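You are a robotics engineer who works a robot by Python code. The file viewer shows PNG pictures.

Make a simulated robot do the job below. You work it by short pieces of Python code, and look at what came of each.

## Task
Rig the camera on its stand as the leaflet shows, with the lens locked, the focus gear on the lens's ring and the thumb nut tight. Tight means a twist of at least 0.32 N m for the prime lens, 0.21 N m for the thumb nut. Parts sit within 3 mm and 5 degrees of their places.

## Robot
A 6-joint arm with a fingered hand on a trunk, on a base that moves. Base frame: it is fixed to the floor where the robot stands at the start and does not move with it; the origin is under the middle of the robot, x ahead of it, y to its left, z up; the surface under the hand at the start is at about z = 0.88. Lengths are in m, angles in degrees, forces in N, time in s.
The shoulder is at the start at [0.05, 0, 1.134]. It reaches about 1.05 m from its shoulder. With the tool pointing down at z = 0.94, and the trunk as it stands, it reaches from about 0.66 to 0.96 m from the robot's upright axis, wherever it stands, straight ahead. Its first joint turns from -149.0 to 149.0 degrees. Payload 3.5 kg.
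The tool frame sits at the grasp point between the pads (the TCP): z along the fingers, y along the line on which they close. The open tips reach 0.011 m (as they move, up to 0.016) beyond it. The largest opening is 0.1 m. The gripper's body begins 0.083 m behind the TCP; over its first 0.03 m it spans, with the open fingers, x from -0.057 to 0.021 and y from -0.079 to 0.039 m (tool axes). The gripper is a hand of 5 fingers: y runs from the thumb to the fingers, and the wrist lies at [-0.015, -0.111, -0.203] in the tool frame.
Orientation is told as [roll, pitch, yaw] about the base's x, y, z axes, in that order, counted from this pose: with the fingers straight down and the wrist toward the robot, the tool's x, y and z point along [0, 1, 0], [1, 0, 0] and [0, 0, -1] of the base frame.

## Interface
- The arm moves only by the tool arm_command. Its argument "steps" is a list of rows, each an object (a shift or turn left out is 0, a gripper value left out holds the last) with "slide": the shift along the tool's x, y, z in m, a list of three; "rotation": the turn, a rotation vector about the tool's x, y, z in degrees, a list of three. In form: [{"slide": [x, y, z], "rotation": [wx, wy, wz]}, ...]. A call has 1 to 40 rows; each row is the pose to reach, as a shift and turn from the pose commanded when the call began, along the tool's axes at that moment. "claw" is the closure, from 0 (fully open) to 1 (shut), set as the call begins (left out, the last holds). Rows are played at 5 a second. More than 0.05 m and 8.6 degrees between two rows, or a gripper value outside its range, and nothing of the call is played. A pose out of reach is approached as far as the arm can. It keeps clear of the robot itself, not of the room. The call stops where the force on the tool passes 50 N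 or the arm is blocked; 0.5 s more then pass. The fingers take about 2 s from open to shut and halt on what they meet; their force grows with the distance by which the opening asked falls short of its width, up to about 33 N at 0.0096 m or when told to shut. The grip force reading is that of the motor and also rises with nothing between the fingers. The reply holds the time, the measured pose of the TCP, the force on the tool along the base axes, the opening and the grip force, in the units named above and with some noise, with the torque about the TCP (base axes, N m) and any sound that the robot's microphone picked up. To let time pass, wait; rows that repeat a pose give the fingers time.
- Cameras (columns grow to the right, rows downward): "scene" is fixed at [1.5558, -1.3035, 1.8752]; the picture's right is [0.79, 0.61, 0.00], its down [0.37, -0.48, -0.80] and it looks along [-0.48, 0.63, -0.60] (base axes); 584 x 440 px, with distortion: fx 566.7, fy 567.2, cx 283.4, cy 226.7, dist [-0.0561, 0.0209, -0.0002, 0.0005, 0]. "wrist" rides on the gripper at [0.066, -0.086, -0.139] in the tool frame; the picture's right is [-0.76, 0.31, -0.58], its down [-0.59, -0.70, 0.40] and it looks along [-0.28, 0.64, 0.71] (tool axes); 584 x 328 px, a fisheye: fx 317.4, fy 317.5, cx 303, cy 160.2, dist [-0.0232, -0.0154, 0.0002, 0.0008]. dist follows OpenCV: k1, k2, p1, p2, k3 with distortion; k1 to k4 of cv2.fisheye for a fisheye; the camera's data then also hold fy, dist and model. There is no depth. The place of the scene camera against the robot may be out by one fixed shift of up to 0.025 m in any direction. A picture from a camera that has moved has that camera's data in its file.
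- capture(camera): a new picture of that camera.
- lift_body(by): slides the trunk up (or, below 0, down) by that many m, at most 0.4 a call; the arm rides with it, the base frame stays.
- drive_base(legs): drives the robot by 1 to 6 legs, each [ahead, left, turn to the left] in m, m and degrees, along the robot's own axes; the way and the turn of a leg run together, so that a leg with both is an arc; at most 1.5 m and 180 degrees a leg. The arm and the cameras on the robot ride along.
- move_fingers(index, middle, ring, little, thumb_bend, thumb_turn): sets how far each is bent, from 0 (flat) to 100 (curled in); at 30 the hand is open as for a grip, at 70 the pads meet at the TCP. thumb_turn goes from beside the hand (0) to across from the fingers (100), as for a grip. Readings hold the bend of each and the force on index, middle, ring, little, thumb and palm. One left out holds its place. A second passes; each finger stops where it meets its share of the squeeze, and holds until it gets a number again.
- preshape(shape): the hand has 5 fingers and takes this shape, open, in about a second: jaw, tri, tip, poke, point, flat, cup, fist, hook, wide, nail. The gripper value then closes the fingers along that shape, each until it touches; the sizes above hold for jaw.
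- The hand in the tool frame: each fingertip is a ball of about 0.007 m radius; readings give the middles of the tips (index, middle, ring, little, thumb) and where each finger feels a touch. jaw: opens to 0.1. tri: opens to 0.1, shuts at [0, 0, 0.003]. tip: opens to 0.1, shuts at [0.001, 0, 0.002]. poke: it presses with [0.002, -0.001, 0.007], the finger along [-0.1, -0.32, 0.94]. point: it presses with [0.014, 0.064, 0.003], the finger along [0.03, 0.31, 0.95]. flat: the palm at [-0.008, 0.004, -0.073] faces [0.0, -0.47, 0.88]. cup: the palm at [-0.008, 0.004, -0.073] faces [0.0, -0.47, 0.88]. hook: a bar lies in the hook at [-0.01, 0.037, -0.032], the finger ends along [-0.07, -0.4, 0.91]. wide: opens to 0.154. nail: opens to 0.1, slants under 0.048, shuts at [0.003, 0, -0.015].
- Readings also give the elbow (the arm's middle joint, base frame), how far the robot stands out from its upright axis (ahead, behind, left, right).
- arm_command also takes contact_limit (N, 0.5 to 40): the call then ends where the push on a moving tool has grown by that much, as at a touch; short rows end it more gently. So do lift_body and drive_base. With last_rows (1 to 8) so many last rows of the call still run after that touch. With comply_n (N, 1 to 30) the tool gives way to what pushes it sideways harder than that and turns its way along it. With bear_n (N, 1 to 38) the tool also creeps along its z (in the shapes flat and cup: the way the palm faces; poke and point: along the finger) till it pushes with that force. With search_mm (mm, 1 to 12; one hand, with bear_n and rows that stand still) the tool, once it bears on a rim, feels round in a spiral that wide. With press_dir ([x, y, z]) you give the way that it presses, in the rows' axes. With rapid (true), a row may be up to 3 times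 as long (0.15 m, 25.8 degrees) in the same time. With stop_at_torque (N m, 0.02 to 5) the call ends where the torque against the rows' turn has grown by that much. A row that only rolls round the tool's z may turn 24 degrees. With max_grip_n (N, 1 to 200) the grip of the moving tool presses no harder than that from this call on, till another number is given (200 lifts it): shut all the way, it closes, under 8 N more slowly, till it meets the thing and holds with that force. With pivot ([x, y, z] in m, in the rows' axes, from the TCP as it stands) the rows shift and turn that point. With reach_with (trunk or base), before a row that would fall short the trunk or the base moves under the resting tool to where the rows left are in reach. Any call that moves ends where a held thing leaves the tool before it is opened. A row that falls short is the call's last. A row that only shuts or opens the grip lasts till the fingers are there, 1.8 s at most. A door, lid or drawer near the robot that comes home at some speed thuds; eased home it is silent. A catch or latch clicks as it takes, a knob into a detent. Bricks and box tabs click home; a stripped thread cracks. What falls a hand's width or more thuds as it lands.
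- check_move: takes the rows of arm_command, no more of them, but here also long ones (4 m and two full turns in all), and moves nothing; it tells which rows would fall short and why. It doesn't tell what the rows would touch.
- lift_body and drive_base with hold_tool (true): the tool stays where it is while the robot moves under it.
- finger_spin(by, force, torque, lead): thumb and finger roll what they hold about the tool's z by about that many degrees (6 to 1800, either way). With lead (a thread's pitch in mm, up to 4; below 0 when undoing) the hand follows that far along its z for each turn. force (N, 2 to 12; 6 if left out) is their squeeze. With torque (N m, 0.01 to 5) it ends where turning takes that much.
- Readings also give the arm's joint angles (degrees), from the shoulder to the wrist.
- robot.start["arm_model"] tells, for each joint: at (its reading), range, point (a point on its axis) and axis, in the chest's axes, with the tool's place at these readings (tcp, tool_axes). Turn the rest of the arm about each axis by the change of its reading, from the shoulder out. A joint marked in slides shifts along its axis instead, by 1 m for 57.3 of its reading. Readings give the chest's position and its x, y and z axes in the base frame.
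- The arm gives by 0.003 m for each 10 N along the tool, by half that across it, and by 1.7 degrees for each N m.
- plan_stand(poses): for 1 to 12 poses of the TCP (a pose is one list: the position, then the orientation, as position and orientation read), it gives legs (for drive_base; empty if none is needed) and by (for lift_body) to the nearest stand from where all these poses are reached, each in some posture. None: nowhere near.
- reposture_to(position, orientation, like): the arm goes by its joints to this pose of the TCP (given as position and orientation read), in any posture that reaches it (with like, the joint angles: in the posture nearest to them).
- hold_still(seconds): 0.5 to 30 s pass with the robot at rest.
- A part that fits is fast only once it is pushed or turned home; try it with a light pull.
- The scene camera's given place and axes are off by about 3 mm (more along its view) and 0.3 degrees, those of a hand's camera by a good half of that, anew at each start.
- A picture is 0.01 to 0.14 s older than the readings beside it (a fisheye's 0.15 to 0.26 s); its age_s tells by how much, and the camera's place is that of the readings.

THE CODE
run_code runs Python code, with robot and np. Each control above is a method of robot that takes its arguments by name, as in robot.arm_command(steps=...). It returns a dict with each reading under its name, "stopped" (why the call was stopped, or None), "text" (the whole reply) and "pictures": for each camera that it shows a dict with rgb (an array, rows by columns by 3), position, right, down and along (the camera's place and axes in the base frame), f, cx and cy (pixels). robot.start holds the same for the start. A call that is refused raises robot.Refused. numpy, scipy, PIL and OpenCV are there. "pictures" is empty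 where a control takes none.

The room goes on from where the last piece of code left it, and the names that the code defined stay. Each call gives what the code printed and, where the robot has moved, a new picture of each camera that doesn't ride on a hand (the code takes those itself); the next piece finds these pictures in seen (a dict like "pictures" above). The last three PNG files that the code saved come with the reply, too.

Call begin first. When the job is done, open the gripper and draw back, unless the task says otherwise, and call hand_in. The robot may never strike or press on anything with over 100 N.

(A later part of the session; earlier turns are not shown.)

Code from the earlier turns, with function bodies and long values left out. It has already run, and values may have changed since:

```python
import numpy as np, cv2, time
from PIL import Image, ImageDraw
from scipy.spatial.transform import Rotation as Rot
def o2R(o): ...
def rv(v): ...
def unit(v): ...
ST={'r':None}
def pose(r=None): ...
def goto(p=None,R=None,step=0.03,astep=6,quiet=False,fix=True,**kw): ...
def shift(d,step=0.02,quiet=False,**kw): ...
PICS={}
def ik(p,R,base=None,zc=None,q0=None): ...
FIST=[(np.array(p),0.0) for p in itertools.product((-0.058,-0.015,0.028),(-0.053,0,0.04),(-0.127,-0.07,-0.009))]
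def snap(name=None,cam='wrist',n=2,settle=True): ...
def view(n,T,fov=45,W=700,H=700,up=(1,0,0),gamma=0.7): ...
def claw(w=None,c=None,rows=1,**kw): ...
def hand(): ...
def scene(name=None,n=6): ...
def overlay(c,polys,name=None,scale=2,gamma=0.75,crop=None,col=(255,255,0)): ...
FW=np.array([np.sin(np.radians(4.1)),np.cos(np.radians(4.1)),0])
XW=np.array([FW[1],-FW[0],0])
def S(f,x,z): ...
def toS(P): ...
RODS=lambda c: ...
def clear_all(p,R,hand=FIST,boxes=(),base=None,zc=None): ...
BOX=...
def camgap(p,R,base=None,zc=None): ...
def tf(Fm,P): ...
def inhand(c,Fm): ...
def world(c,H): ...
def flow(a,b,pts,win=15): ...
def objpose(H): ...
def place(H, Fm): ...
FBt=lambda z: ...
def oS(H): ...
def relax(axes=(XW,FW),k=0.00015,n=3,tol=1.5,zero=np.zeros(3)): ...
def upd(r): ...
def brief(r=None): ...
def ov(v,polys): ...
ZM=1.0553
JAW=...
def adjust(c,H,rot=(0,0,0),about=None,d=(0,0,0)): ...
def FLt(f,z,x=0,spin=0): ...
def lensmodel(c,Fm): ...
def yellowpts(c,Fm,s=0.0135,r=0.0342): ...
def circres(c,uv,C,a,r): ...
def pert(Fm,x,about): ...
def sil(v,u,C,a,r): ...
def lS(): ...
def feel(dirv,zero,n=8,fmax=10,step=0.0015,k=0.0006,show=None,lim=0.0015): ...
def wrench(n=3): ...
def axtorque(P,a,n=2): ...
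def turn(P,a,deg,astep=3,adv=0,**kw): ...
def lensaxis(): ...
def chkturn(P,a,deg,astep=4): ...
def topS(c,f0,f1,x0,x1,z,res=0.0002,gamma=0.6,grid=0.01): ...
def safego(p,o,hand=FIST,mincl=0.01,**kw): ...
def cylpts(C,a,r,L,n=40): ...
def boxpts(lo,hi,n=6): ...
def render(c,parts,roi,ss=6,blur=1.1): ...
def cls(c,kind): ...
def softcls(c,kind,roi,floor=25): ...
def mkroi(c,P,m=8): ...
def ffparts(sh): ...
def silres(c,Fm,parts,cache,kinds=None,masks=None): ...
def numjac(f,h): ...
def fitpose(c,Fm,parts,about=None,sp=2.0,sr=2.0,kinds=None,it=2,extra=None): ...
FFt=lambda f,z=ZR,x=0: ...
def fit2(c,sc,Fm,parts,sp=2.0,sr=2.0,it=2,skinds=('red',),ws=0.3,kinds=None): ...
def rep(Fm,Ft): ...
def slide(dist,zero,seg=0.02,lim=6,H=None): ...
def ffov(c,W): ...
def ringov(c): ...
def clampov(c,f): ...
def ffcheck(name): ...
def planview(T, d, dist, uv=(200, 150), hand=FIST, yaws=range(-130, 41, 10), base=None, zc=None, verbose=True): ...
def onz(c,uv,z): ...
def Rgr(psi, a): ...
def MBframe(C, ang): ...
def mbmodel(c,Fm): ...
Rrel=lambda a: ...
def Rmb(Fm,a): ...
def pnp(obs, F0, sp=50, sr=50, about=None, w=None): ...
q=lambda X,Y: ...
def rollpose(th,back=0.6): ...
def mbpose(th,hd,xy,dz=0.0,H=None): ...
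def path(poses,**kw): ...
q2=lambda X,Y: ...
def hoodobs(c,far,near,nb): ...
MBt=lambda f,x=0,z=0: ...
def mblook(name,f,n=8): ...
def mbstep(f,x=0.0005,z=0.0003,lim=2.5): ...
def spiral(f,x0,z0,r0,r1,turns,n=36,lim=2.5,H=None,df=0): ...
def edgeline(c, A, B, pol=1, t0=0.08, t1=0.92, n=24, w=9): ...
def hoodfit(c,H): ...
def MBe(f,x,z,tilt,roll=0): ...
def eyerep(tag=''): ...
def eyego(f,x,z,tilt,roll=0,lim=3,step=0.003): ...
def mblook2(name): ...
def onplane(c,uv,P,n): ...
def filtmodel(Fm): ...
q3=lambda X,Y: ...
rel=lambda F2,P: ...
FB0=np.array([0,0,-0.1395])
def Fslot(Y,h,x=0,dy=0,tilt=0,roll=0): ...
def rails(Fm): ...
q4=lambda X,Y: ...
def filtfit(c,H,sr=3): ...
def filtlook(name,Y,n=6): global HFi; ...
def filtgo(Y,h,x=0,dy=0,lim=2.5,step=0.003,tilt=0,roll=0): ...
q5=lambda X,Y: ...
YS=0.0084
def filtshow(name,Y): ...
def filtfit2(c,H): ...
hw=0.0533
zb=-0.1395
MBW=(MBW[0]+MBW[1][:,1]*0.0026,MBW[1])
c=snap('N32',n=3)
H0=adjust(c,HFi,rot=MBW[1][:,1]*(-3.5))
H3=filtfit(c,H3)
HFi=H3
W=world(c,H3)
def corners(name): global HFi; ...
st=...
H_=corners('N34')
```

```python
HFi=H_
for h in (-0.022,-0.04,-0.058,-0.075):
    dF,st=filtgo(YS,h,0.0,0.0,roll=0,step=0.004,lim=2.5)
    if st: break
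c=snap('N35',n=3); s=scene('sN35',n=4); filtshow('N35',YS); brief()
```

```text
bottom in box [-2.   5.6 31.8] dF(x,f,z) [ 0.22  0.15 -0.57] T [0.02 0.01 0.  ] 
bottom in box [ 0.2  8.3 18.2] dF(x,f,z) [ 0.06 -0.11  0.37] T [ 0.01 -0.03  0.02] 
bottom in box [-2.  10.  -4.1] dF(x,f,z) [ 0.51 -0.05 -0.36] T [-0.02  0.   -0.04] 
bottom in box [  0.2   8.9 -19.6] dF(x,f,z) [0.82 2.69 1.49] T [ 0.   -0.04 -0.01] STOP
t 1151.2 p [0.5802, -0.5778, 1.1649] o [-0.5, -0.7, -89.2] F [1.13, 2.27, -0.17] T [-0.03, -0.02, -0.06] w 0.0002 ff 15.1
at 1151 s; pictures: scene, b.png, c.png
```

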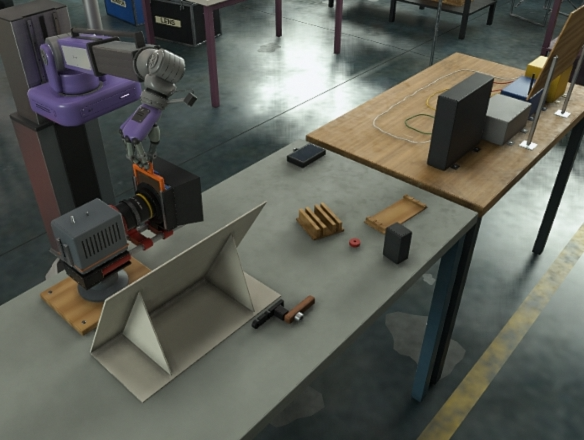

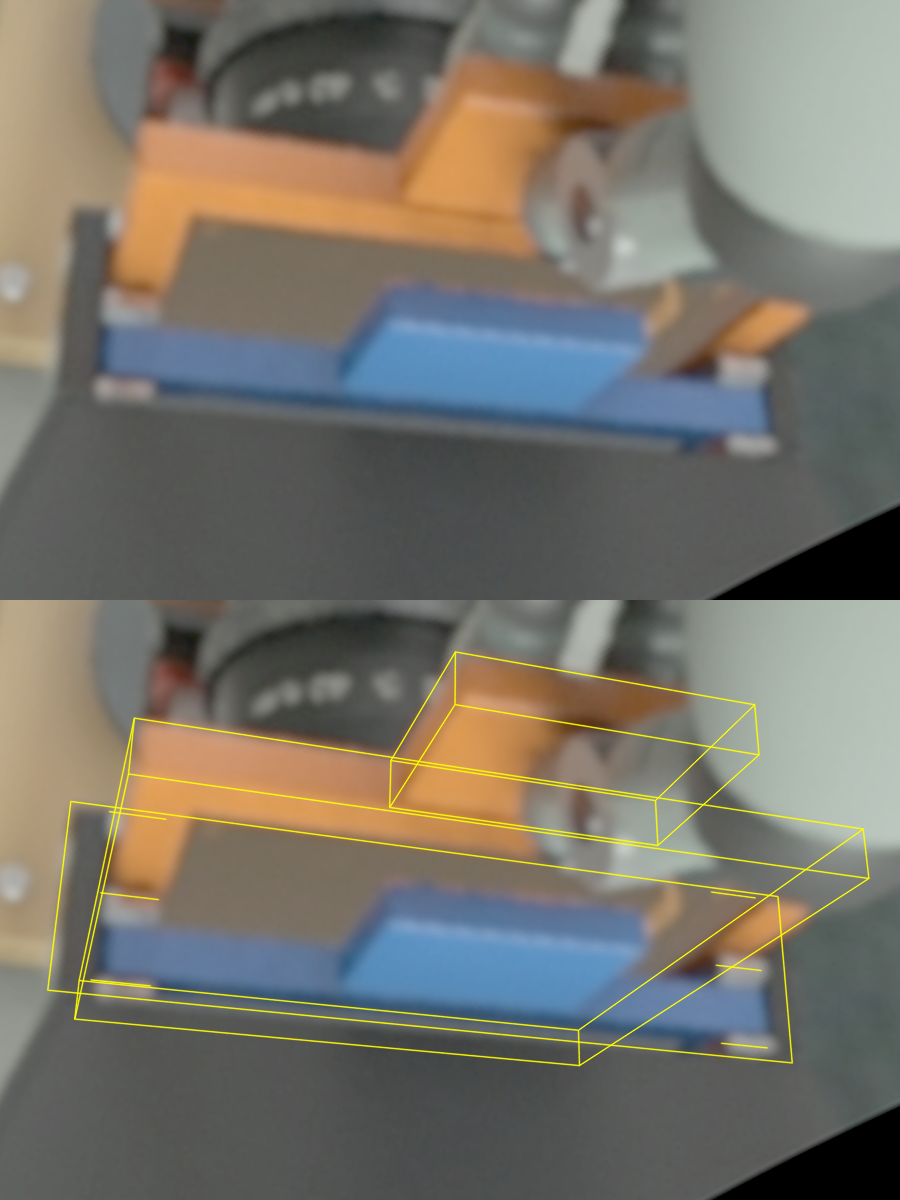

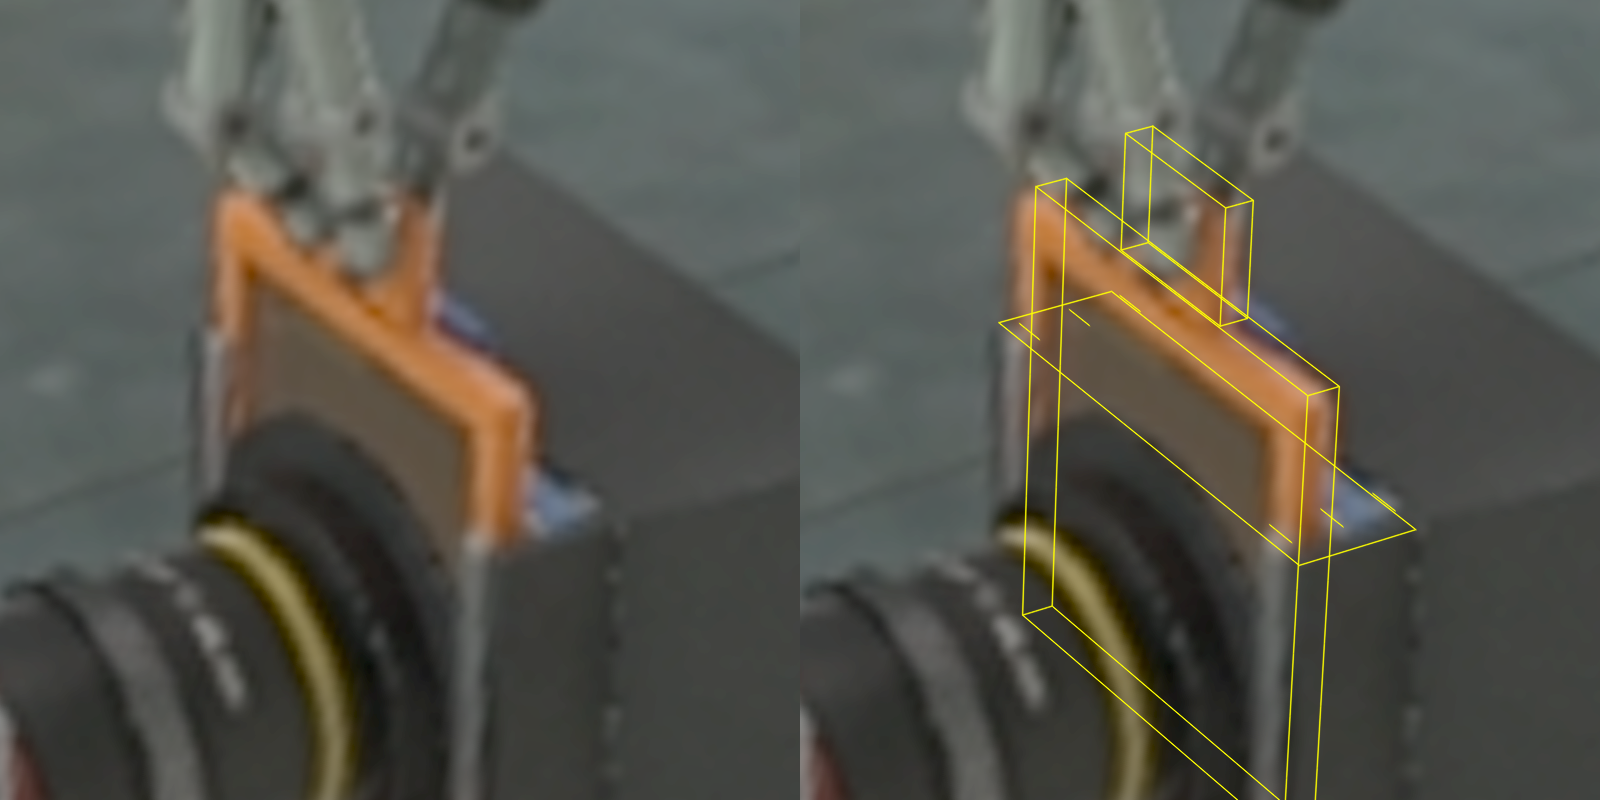

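```python
dF,st=filtgo(YS,-0.076,-0.0005,0.0015,roll=0,step=0.003,lim=3)
dF,st=filtgo(YS,-0.086,-0.0005,0.0015,roll=0,step=0.003,lim=2.5)
if not st: dF,st=filtgo(YS,-0.092,-0.0005,0.0015,roll=0,step=0.002,lim=2.0)
hand(); brief()
c=snap('N36',n=3); s=scene('sN36',n=4); filtshow('N36',YS)
```

```text
bottom in box [ -0.2   8.9 -19.8] dF(x,f,z) [ 0.28 -0.01  0.03] T [-0.03  0.   -0.06] 
bottom in box [  0.6   9.9 -31.6] dF(x,f,z) [ 0.49 -0.02 -0.28] T [-0.01  0.   -0.05] 
bottom in box [  0.9   9.3 -34. ] dF(x,f,z) [ 0.11 -0.43  1.45] T [ 0.02 -0.01 -0.06] STOP
bend [70.0, 70.0, 100.0, 100.0, 69.0, 100.0] ff [7.8, 7.4, 0.0, 0.0, 16.8, 0.0] tips [[0.0087, 0.008, 0.0015], [-0.0081, 0.0073, 0.0036], [-0.0235, -0.0193, -0.0557], [-0.0317, -0.0173, -0.0624], [-0.0014, -0.0099, 0.0033]] {'touch': [[0.0091, 0.0025, 0.0023], [-0.0067, 0.0024, 0.0033], None, None, [-0.0009, -0.0064, 0.004]]}
t 1156.1 p [0.5811, -0.5777, 1.1507] o [-0.5, -0.7, -89.3] F [0.08, -0.36, 0.27] T [0.02, -0.01, -0.06] w 0.0012 ff 14.5
at 1157 s; pictures: scene, b.png, c.png
```

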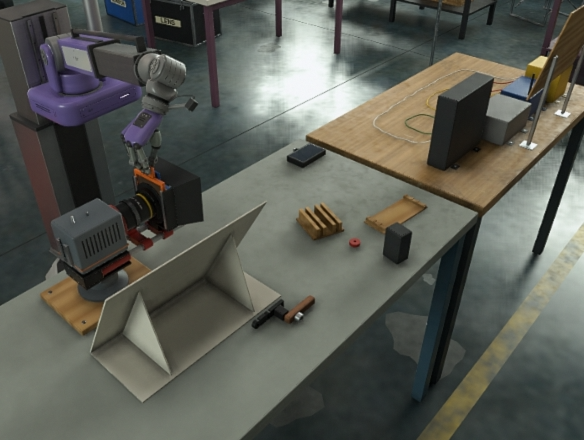

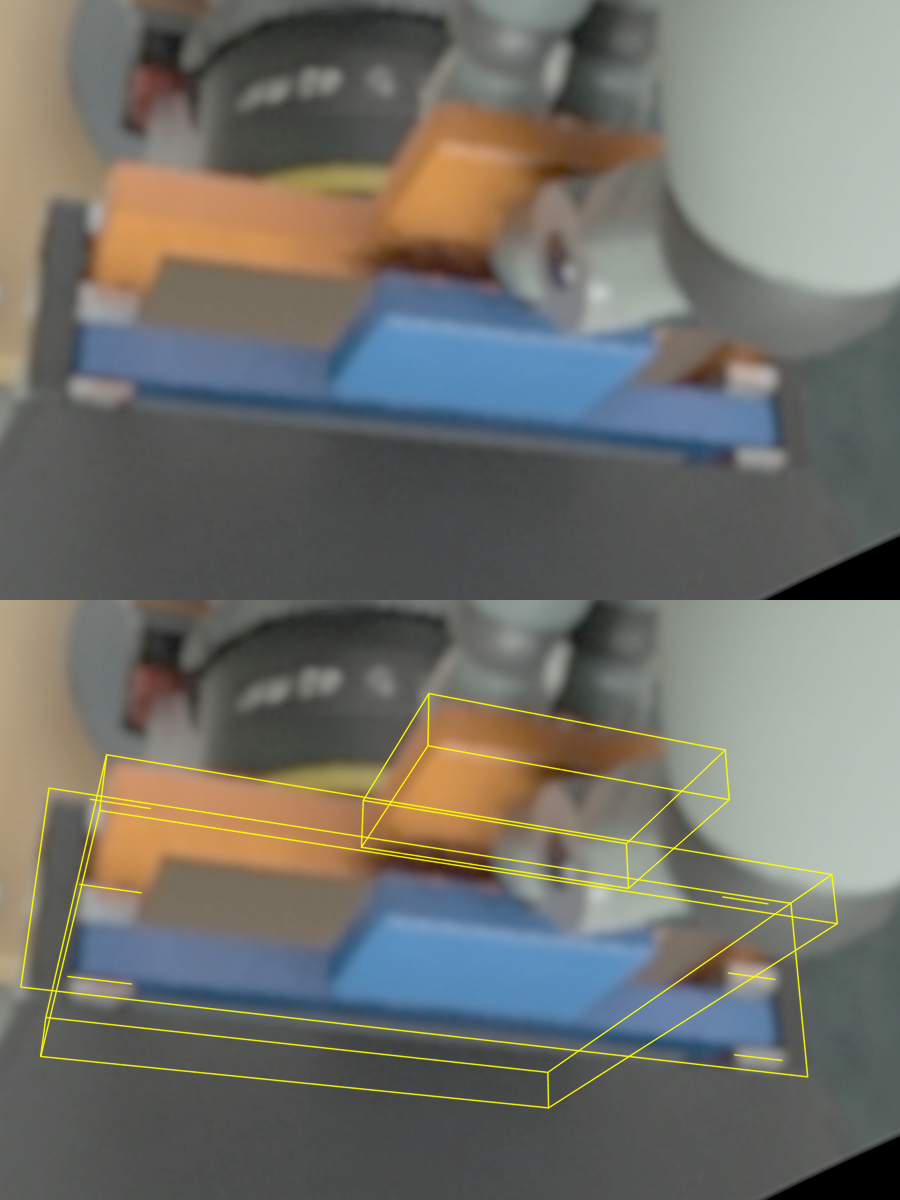

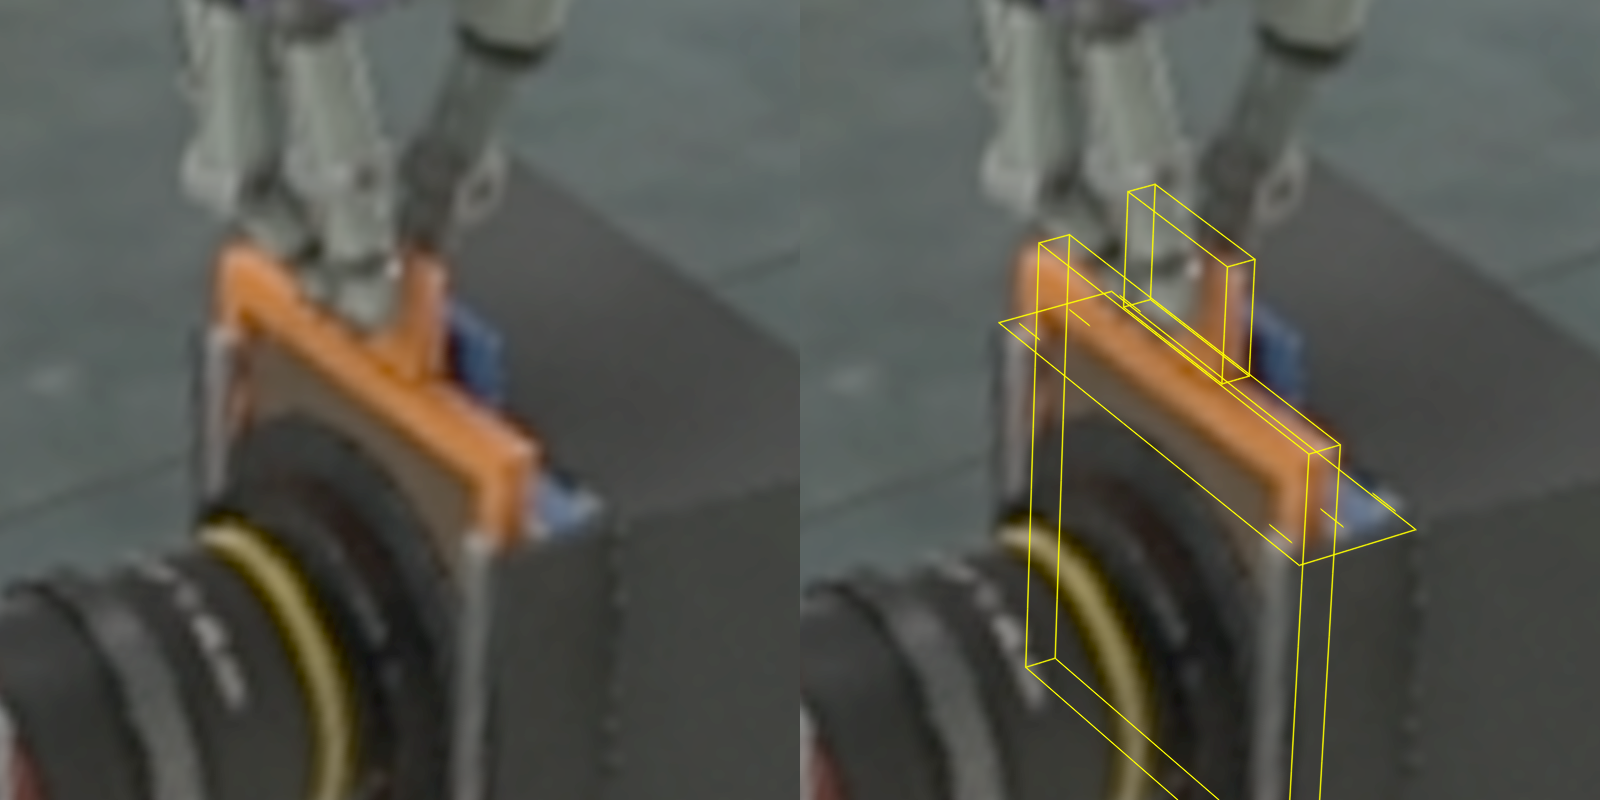

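```python
shift([0,0,0.002],step=0.002)
r=upd(robot.arm_command(steps=[{}]*3,max_grip_n=4)); brief()
r=upd(robot.arm_command(steps=[{}]*5,max_grip_n=1)); brief(); print(r.get('sound'), r['text'][-300:])
r=claw(0.014,rows=3); print(r['text'][-300:])
r=claw(0.026,rows=2)
shift([0,0,0.03],step=0.01)
r=upd(robot.arm_command(steps=[{}],max_grip_n=200))
c=snap('N37',n=3); s=scene('sN37',n=4)
v=view(c,tf(MBW,[0,YS,0.055]),fov=36,W=900,H=600,up=-FW,gamma=0.5); Image.fromarray(v['rgb']).save('b.png')
v=view(s,S(0.17,0,1.08),fov=10,W=900,H=900,up=(0,0,1),gamma=0.6); Image.fromarray(v['rgb']).save('c.png')
```

```text
t 1157.4 p [0.5826, -0.578, 1.1527] o [-0.5, -0.7, -89.3] F [0.4, -0.1, -1.5] T [0.02, -0.01, -0.05] w 0.0011 ff 15.4 
t 1158.5 p [0.5826, -0.5781, 1.1528] o [-0.5, -0.7, -89.2] F [-0.16, 0.05, -1.16] T [-0.02, 0.04, -0.02] w 0.0017 ff 4.7 
t 1159.6 p [0.5826, -0.5781, 1.1528] o [-0.5, -0.7, -89.2] F [-0.11, 0.03, -1.38] T [0.0, 0.0, -0.02] w 0.0022 ff 0.5 
None out the tool's z of: [30.0, -120.0]
trunk travel left (down, up): [-0.693, 0.017]
robot x, y, heading: [-0.1956, -0.2642, -1.2]
stands out: [0.869, 0.346, 0.319, 0.342]
chest position: [-0.1965, -0.2649, 1.1979]
chest axes: [[0.9998, -0.019, -0.0012], [0.019, 0.9998, -0.0001], [0.0012, 0.0001, 1.0]]
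t 1161.2 p [0.5825, -0.5777, 1.1528] o [-0.5, -0.7, -89.2] F [0.22, -0.03, -0.44] T [0.01, -0.02, -0.01] w 0.0138 ff 0.1 
out the tool's z of: [30.0, -120.0]
trunk travel left (down, up): [-0.693, 0.017]
robot x, y, heading: [-0.1956, -0.2642, -1.2]
stands out: [0.868, 0.346, 0.319, 0.349]
chest position: [-0.1966, -0.2649, 1.1979]
chest axes: [[0.9998, -0.019, -0.0011], [0.019, 0.9998, -0.0002], [0.0011, 0.0001, 1.0]]
t 1162.2 p [0.5825, -0.5777, 1.1528] o [-0.5, -0.7, -89.2] F [-0.11, -0.26, 0.02] T [0.01, -0.01, -0.01] w 0.0256 ff 0.1 
t 1163.6 p [0.5797, -0.5753, 1.1847] o [-0.5, -0.7, -89.2] F [0.8, -0.8, -0.9] T [-0.03, 0.0, -0.04] w 0.0256 ff 0.0
at 1164 s; pictures: scene, b.png, c.png
```

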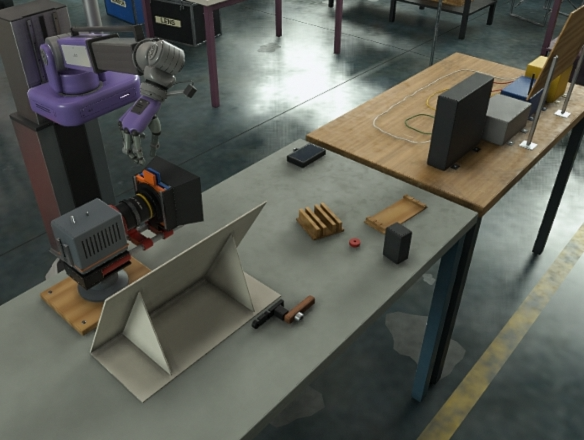

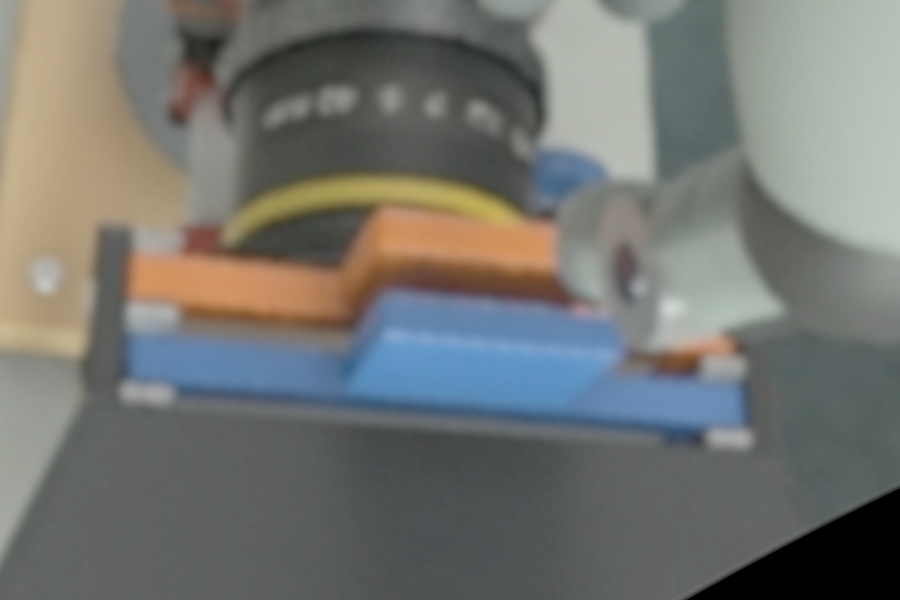

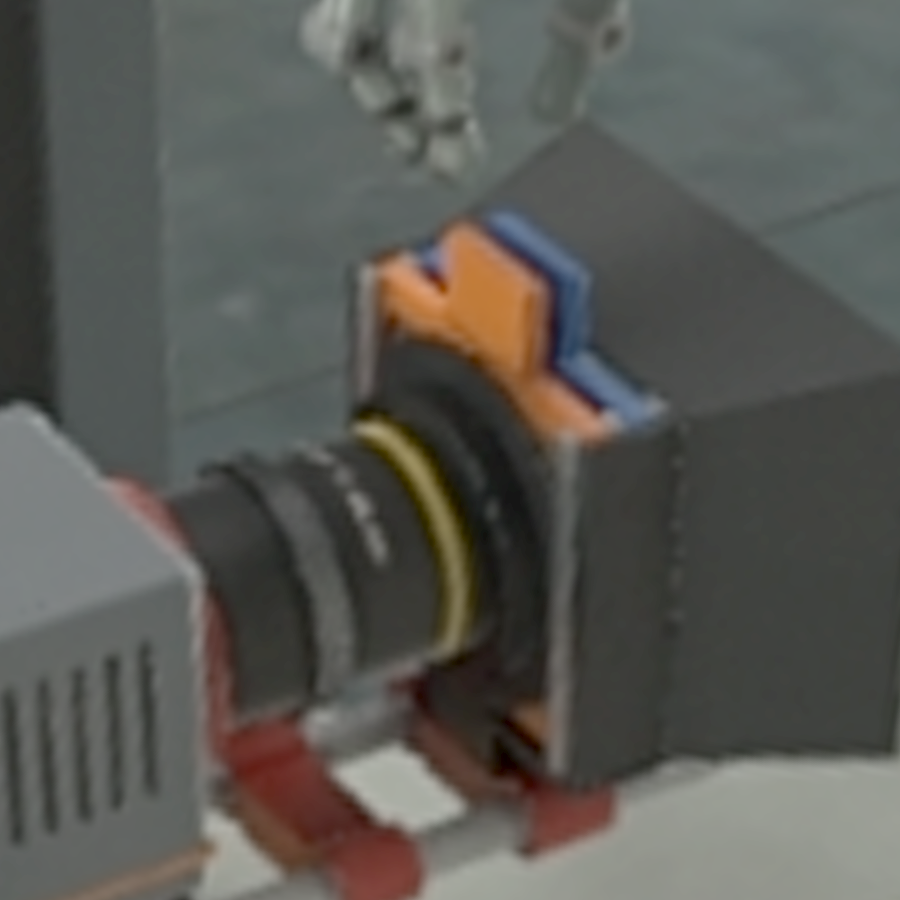

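```python
shift([0,0,0.07],step=0.02)
print(BOX); print(toS(MBW[0]), Rot.from_matrix(MBt(0.167)[1].T@MBW[1]).as_rotvec(degrees=True))
```

```text
t 1165.5 p [0.5802, -0.5753, 1.2523] o [-0.5, -0.7, -89.2] F [-0.2, -0.7, -0.3] T [0.01, 0.01, 0.02] w 0.0256 ff 0.0 
{'batt': ([1.05, -0.24, 0.8], [1.11, -0.17, 0.98]), 'filt': ([0.775, -0.27, 0.8], [0.91, -0.15, 1.03]), 'matte': ([0.49, -0.6, 0.95], [0.675, -0.485, 1.145]), 'mon': ([0.9, 0.22, 0.8], [1.15, 0.6, 1.13]), 'rig': ([0.51, -0.86, 0.8], [0.63, -0.59, 1.13]), 'rods': ([0.52, -0.7, 0.96], [0.63, -0.47, 0.98]), 'monitor': ([0.53, 0.0, 0.8], [0.635, 0.135, 0.91]), 'ffr': ([0.43, -0.65, 0.95], [0.63, -0.6, 1.06])}
[0.1726 0.0006 1.0549] [-2.9304 -0.1586  0.4153]
at 1166 s; pictures: scene
```

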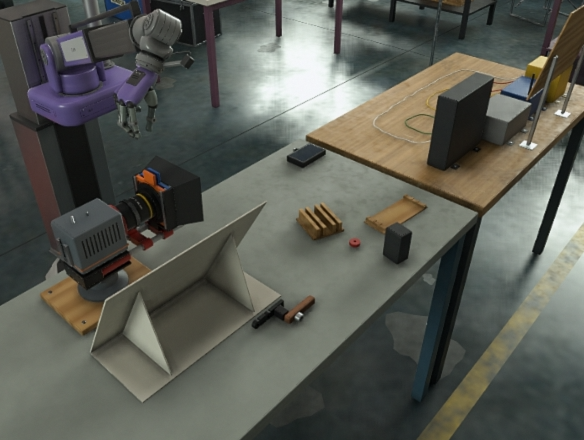

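```python
BOX['filt']=([0.775,-0.28,0.8],[0.91,-0.15,0.925])
BOX['matte']=([0.49,-0.6,0.95],[0.675,-0.485,1.145])
print(FIST,JAW)
TIP=np.array([0.014,0.064,0.003]); FD=unit([0.03,0.31,0.95]); TC=TIP-FD*0.007
lip=tf(MBW,[0,0.095,-0.063]); print(toS(lip),lip)
for tilt in (10,20,30):
  for yaw in (-94,-80):
    R=rv(-XW*tilt)@o2R([0,0,yaw]); p=lip+FW*0.03-R@TC
    print(tilt,yaw,(R@FD).round(2),p.round(3),ik(p,R),camgap(p,R),clear_all(p,R,FIST,BOX))
```

```text
[(array([-0.058, -0.053, -0.127]), 0.0), (array([-0.058, -0.053, -0.07 ]), 0.0), (array([-0.058, -0.053, -0.009]), 0.0), (array([-0.058,  0.   , -0.127]), 0.0), (array([-0.058,  0.   , -0.07 ]), 0.0), (array([-0.058,  0.   , -0.009]), 0.0), (array([-0.058,  0.04 , -0.127]), 0.0), (array([-0.058,  0.04 , -0.07 ]), 0.0), (array([-0.058,  0.04 , -0.009]), 0.0), (array([-0.015, -0.053, -0.127]), 0.0), (array([-0.015, -0.053, -0.07 ]), 0.0), (array([-0.015, -0.053, -0.009]), 0.0), (array([-0.015,  0.   , -0.127]), 0.0), (array([-0.015,  0.   , -0.07 ]), 0.0), (array([-0.015,  0.   , -0.009]), 0.0), (array([-0.015,  0.04 , -0.127]), 0.0), (array([-0.015,  0.04 , -0.07 ]), 0.0), (array([-0.015,  0.04 , -0.009]), 0.0), (array([ 0.028, -0.053, -0.127]), 0.0), (array([ 0.028, -0.053, -0.07 ]), 0.0), (array([ 0.028, -0.053, -0.009]), 0.0), (array([ 0.028,  0.   , -0.127]), 0.0), (array([ 0.028,  0.   , -0.07 ]), 0.0), (array([ 0.028,  0.   , -0.009]), 0.0), (array([ 0.028,  0.04 , -0.127]), 0.0), (array([ 0.028,  0.04 , -0.07 ]), 0.0), (array([ 0.028,  0.04 , -0.009]), 0.0)] [(array([0.006, 0.056, 0.   ]), 0.008), (array([-0.011,  0.057,  0.004]), 0.008), (array([-0.028,  0.058,  0.   ]), 0.008), (array([-0.043,  0.054, -0.021]), 0.008), (array([ 0.   , -0.058,  0.003]), 0.008), (array([ 0.01 ,  0.055, -0.04 ]), 0.008), (array([-0.045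,  0.05 , -0.045]), 0.008), (array([ 0.  , -0.06, -0.03]), 0.008), (array([ 0.016,  0.03 , -0.075]), 0.008), (array([-0.05 ,  0.03 , -0.075]), 0.008), (array([ 0.01, -0.06, -0.08]), 0.008), (array([-0.05, -0.04, -0.1 ]), 0.008)]
[0.2642 0.0001 0.9872] [ 0.5851 -0.4965  0.9872]
10 -94 [-0.   -0.47 -0.88] [ 0.578 -0.406  0.973] (array([ -1.7,  86.4,   0. ,  13.8, -46.9, -90.9,  95.7]), True) 140.3 {'leaf': 0.18, 'table': 0.092, 'batt': 0.385, 'filt': 0.176, 'matte': 0.04, 'mon': 0.522, 'rig': 0.145, 'rods': 0.026, 'monitor': 0.291, 'ffr': 0.155}
10 -80 [ 0.07 -0.46 -0.88] [ 0.563 -0.41   0.974] (array([ -1. ,  86.3,   0. ,  11.4, -46.9, -81.9,  84. ]), True) 145.0 {'leaf': 0.185, 'table': 0.092, 'batt': 0.418, 'filt': 0.198, 'matte': 0.028, 'mon': 0.55, 'rig': 0.133, 'rods': 0.019, 'monitor': 0.303, 'ffr': 0.143}
20 -94 [-0.01 -0.62 -0.79] [ 0.577 -0.409  0.963] (array([ -3.8,  83.4,   0. ,  14.1, -56.5, -91.9,  99. ]), True) 139.7 {'leaf': 0.178, 'table': 0.073, 'batt': 0.374, 'filt': 0.15, 'matte': 0.04, 'mon': 0.499, 'rig': 0.145, 'rods': 0.025, 'monitor': 0.251, 'ffr': 0.155}
20 -80 [ 0.06 -0.61 -0.79] [ 0.563 -0.413  0.964] (array([ -3.2,  83.3,   0. ,  11.7, -57.1, -83. ,  87.6]), True) 145.6 {'leaf': 0.183, 'table': 0.073, 'batt': 0.408, 'filt': 0.175, 'matte': 0.029, 'mon': 0.531, 'rig': 0.134, 'rods': 0.019, 'monitor': 0.261, 'ffr': 0.144}
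30 -94 [-0.02 -0.74 -0.67] [ 0.577 -0.414  0.953] (array([ -5.2,  80.2,   0. ,  14.6, -66. , -93.5, 102.1]), True) 138.4 {'leaf': 0.176, 'table': 0.054, 'batt': 0.367, 'filt': 0.126, 'matte': 0.039, 'mon': 0.483, 'rig': 0.144, 'rods': 0.024, 'monitor': 0.211, 'ffr': 0.154}
30 -80 [ 0.05 -0.73 -0.68] [ 0.562 -0.418  0.956] (array([ -4.8,  80.1,   0. ,  12.2, -67. , -84.7,  90.9]), True) 145.1 {'leaf': 0.181, 'table': 0.054, 'batt': 0.402, 'filt': 0.153, 'matte': 0.03, 'mon': 0.515, 'rig': 0.135, 'rods': 0.019, 'monitor': 0.22, 'ffr': 0.145}
at 1166 s; pictures: none, as the robot has not moved
```

```python
Rp=rv(-XW*15)@o2R([0,0,-94])
tipgo=lambda P,**kw: goto(np.array(P)-Rp@TC,Rp,**kw)
p=lip+FW*0.05-Rp@TC
goto([p[0],p[1]+0.02,1.25],Rp)
upd(robot.preshape(shape='point')); hand()
safego(p+[0,0,0.01],Rp,step=0.025)
c=snap('P1',n=3); s=scene('sP1',n=4); hand()
overlay(c,mbmodel(c,MBW)+RODS(c),'a.png',scale=3,gamma=0.55)
v=view(s,S(0.22,0,1.03),fov=14,W=900,H=900,up=(0,0,1),gamma=0.6); Image.fromarray(overlay(v,mbmodel(v,MBW),scale=1,gamma=1)).save('c.png')
```

```text
t 1167.4 p [0.5819, -0.3666, 1.2459] o [-0.2, -15.3, -94.2] F [-0.5, 0.4, -0.4] T [-0.01, -0.01, 0.02] w 0.0253 ff 0.2 
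bend [23.0, 96.0, 96.0, 95.0, 96.0, 60.0] ff [0.0, 0.0, 0.0, 0.0, 0.0, 0.1] tips [[0.0145, 0.0666, -0.0047], [-0.0085, -0.018, -0.0376], [-0.0223, -0.02, -0.0441], [-0.037, -0.019, -0.0458], [0.0178, 0.0309, -0.0241]] {}
t 1171.6 p [0.5807, -0.3879, 0.9795] o [0.0, -15.0, -93.8] F [-0.6, 0.0, -1.0] T [-0.02, -0.01, 0.0] w 0.0932 ff 0.1 
bend [26.0, 100.0, 100.0, 100.0, 100.0, 87.0] ff [0.0, 0.1, 0.1, 0.1, 0.0, 0.0] tips [[0.0133, 0.0615, -0.0035], [-0.0091, -0.0192, -0.0453], [-0.0231, -0.0215, -0.0508], [-0.0339, -0.0191, -0.0549], [0.0183, 0.0302, -0.0246]] {}
at 1172 s; pictures: scene, a.png, c.png
```

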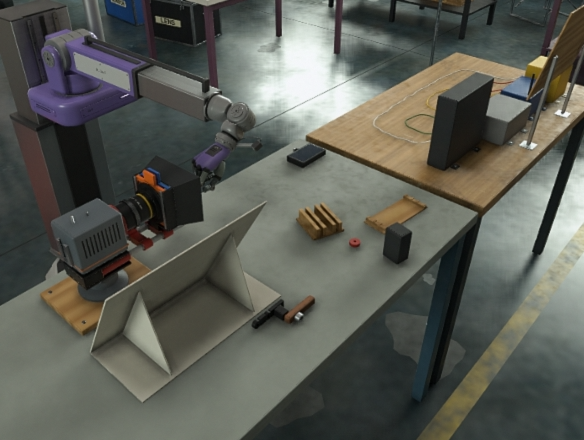

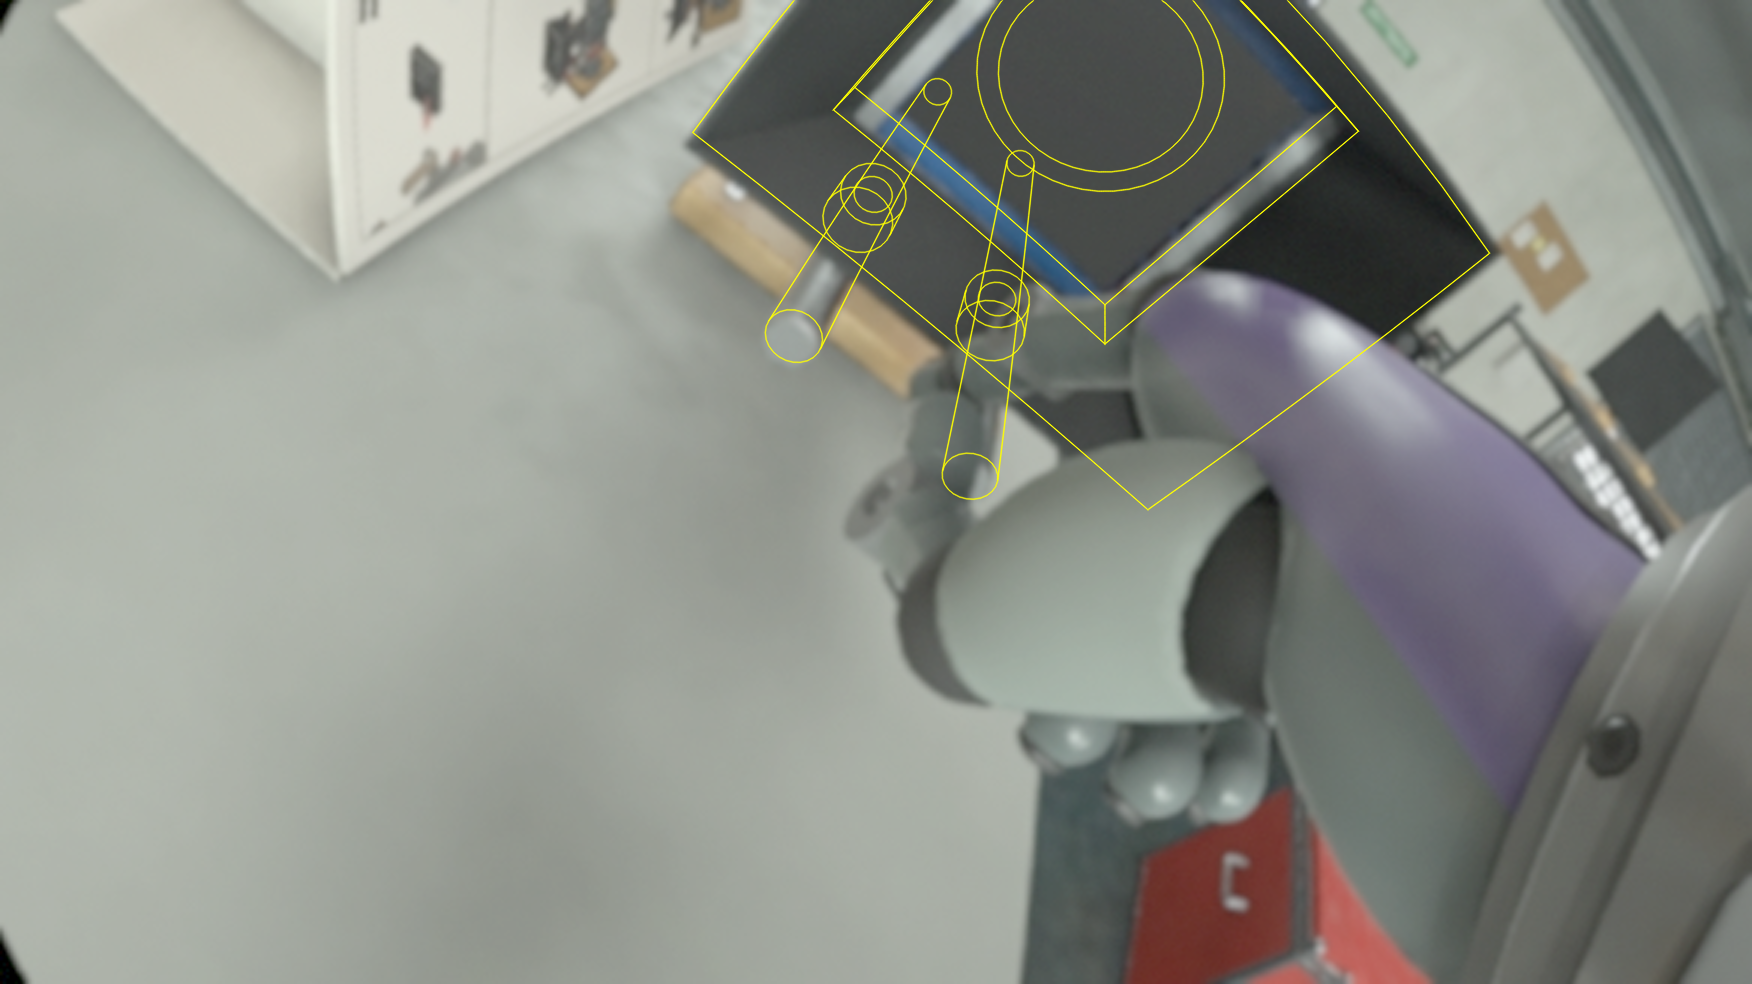

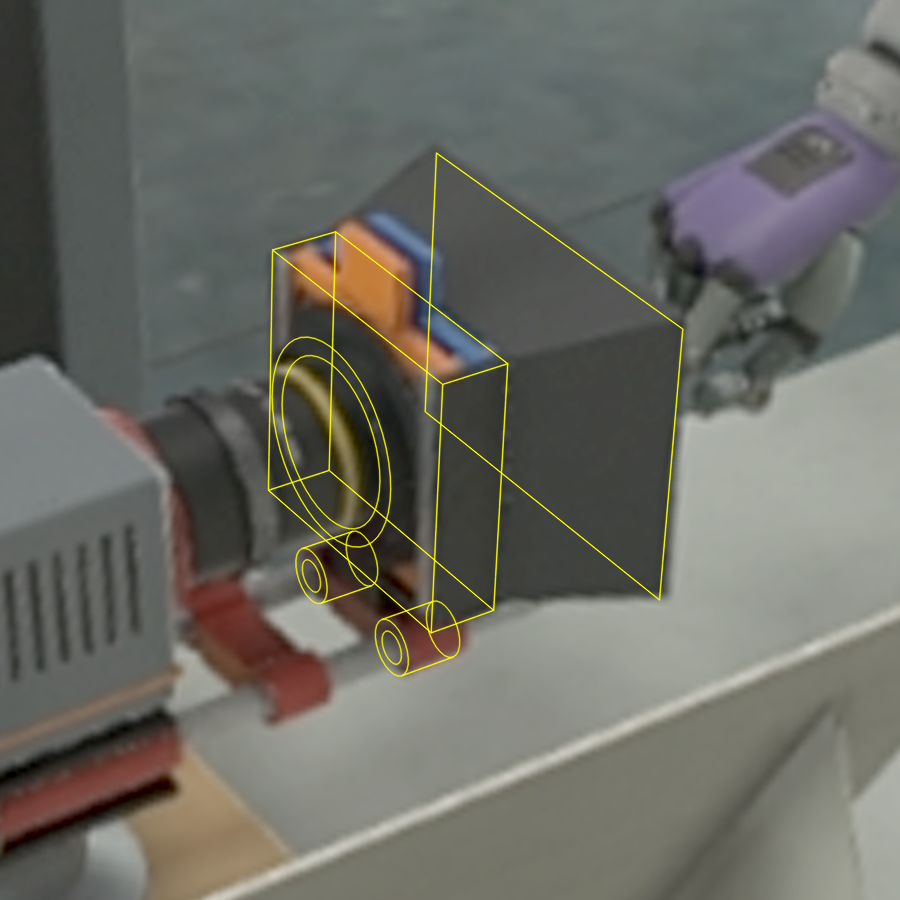

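```python
TC=np.array([0.0133,0.0615,-0.0035])
def tipnow():
    r=ST['r']; p,R=pose(); k=[k for k in r if 'tip' in k][0]; return p+R@np.array(r[k][0])
def tiprep():
    r=upd(robot.hold_still(seconds=0.5)); F=np.array(r['mean force'])
    print('tip(f,x,z)',toS(tipnow()).round(4),'F(f,x,z)',np.round([F@FW,F@XW,F[2]],2),r.get('finger forces', ''))
print([k for k in ST['r']])
tipgo(S(0.283,0,0.9835),step=0.008,contact_limit=3); tiprep()
for f in (0.276,0.272,0.269,0.266,0.263):
    r=tipgo(S(f,0,0.9835),step=0.002,contact_limit=4,quiet=True); tiprep()
    F=np.array(ST['r']['mean force'])
    if F@FW>5: break
c=snap('P2',n=3); s=scene('sP2',n=4); hand()
overlay(c,mbmodel(c,MBW)+RODS(c),'a.png',scale=3,gamma=0.55)
v=view(s,S(0.22,0,1.03),fov=14,W=900,H=900,up=(0,0,1),gamma=0.6); Image.fromarray(overlay(v,mbmodel(v,MBW),scale=1,gamma=1)).save('c.png')
```

```text
['stopped', 'text', 't', 'position', 'orientation', 'contact_force', 'mean force', 'torque', 'gripper_width', 'finger_force', 'shape', 'bend', 'finger forces', 'fingertips', 'joint angles', 'elbow', 'trunk travel left (down, up)', 'robot x, y, heading', 'stands out', 'chest position', 'chest axes', 'pictures']
t 1173.9 p [0.5783, -0.4186, 0.964] o [0.0, -14.9, -93.8] F [0.3, -0.8, 0.1] T [0.02, -0.03, 0.02] w 0.0932 ff 0.0 
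tip(f,x,z) [0.2834 0.0013 0.9831] F(f,x,z) [-0.12 -0.11 -0.37] [0.0, 0.0, 0.1, 0.1, 0.0, 0.0]
tip(f,x,z) [ 0.2762 -0.0008  0.984 ] F(f,x,z) [1.81 0.2  0.5 ] [2.2, 0.1, 0.0, 0.0, 0.0, 0.0]
tip(f,x,z) [ 0.2706 -0.0009  0.9839] F(f,x,z) [ 1.35 -0.36 -0.99] [1.5, 0.0, 0.0, 0.1, 0.1, 0.1]
tip(f,x,z) [0.2676 0.0013 0.9836] F(f,x,z) [ 2.78 -0.22 -0.21] [2.8, 0.0, 0.0, 0.0, 0.1, 0.0]
tip(f,x,z) [0.2688 0.0016 0.9818] F(f,x,z) [ 4.59 -0.17 -0.34] [4.7, 0.1, 0.0, 0.1, 0.0, 0.0]
tip(f,x,z) [ 0.268  -0.0011  0.9807] F(f,x,z) [ 8.16 -0.03 -0.44] [9.1, 0.1, 0.0, 0.0, 0.1, 0.0]
bend [29.0, 100.0, 100.0, 100.0, 100.0, 87.0] ff [10.9, 0.0, 0.0, 0.1, 0.0, 0.0] tips [[0.0131, 0.0588, -0.0013], [-0.0091, -0.0192, -0.0453], [-0.0231, -0.0215, -0.0508], [-0.0339, -0.0191, -0.0549], [0.0183, 0.0302, -0.0246]] {'touch': [[0.011, 0.0663, -0.0033], None, None, None, None]}
at 1182 s; pictures: scene, a.png, c.png
```

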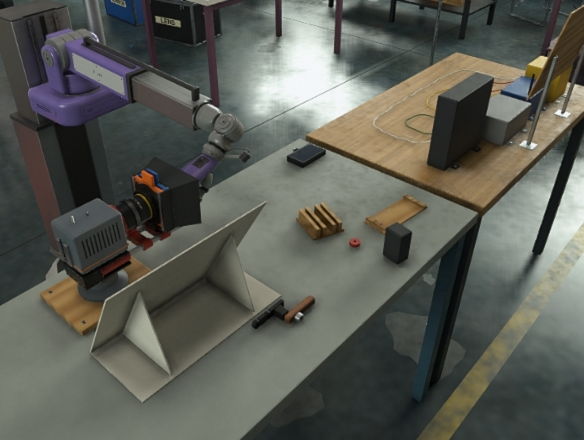

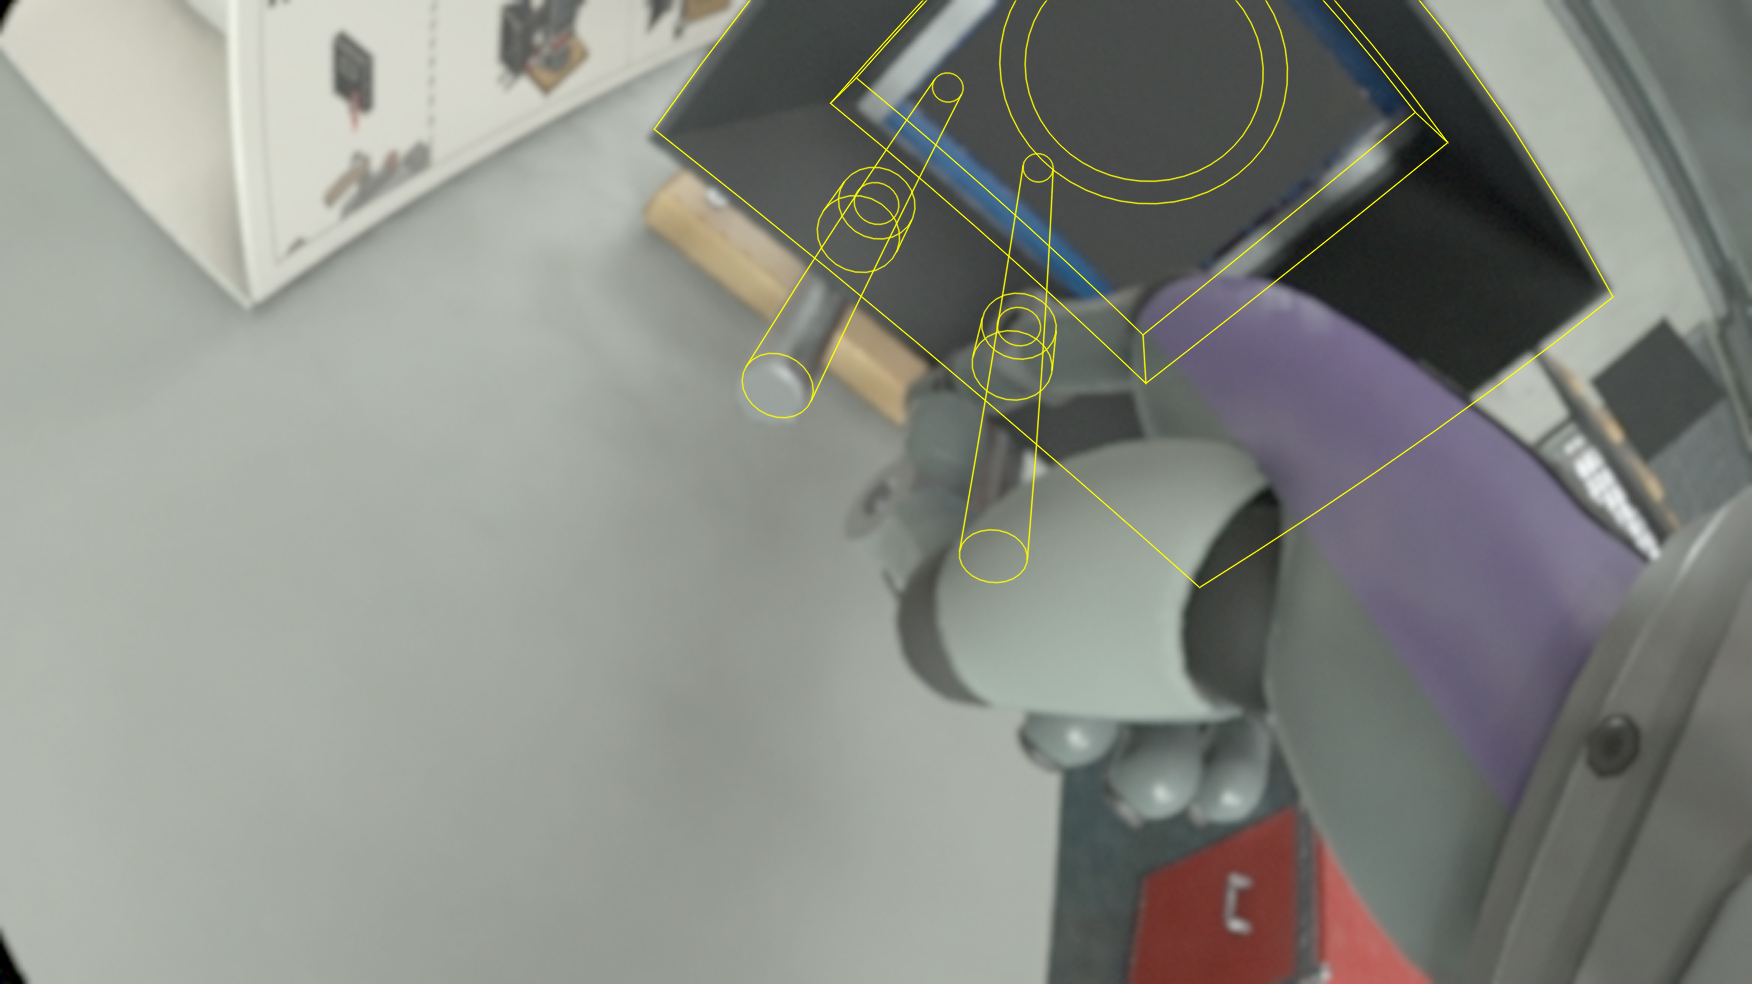

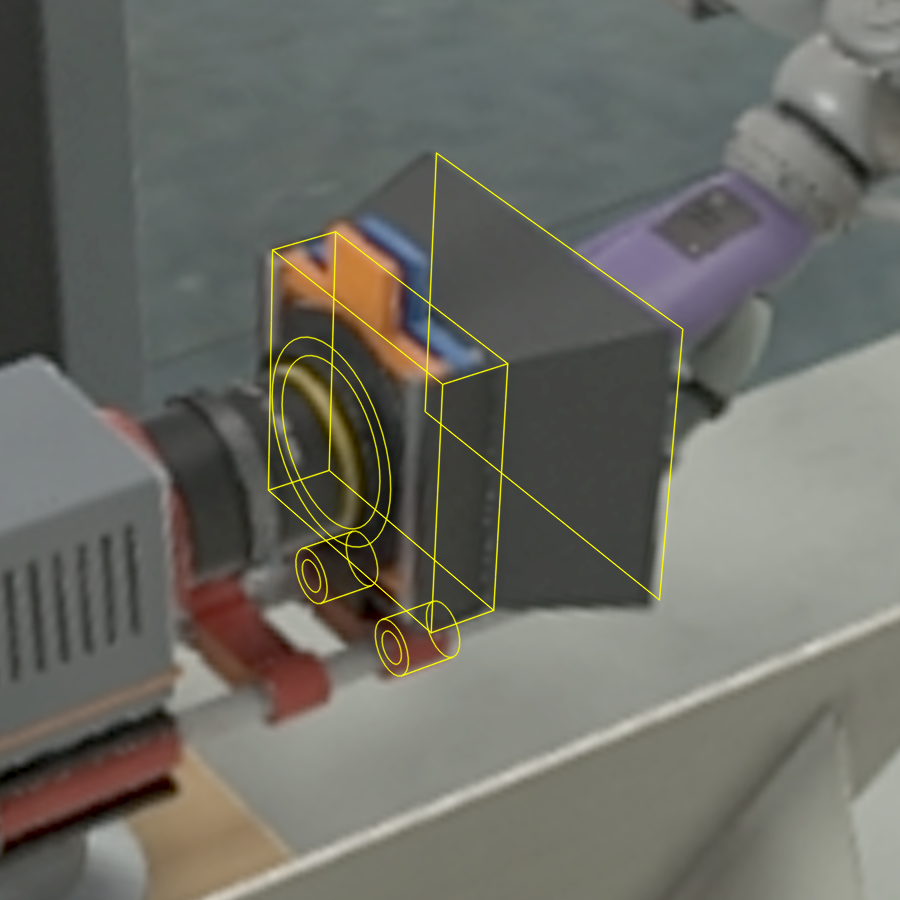

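```python
tipgo(S(0.275,0,0.9835),step=0.002,quiet=True); tipgo(S(0.32,0,0.99),step=0.015); 
c=snap('P3',n=3); s=scene('sP3',n=6)
MBS=(S(0.1685,0,ZM-0.0002),MBW[1])
overlay(c,mbmodel(c,MBS)+RODS(c),'a.png',scale=3,gamma=0.55)
v=view(s,S(0.19,0,1.04),fov=11,W=880,H=880,up=(0,0,1),gamma=0.6); v2=view(PICS['sP2'],S(0.19,0,1.04),fov=11,W=880,H=880,up=(0,0,1),gamma=0.6)
Image.fromarray(np.hstack([overlay(v2,mbmodel(v,MBS),scale=1,gamma=1),overlay(v,mbmodel(v,MBS),scale=1,gamma=1)])).save('c.png')
```

```text
t 1185.0 p [0.5787, -0.3847, 0.9712] o [-0.2, -15.3, -94.2] F [1.0, 0.9, -0.2] T [-0.04, 0.02, -0.02] w 0.0003 ff 0.0
at 1186 s; pictures: scene, a.png, c.png
```

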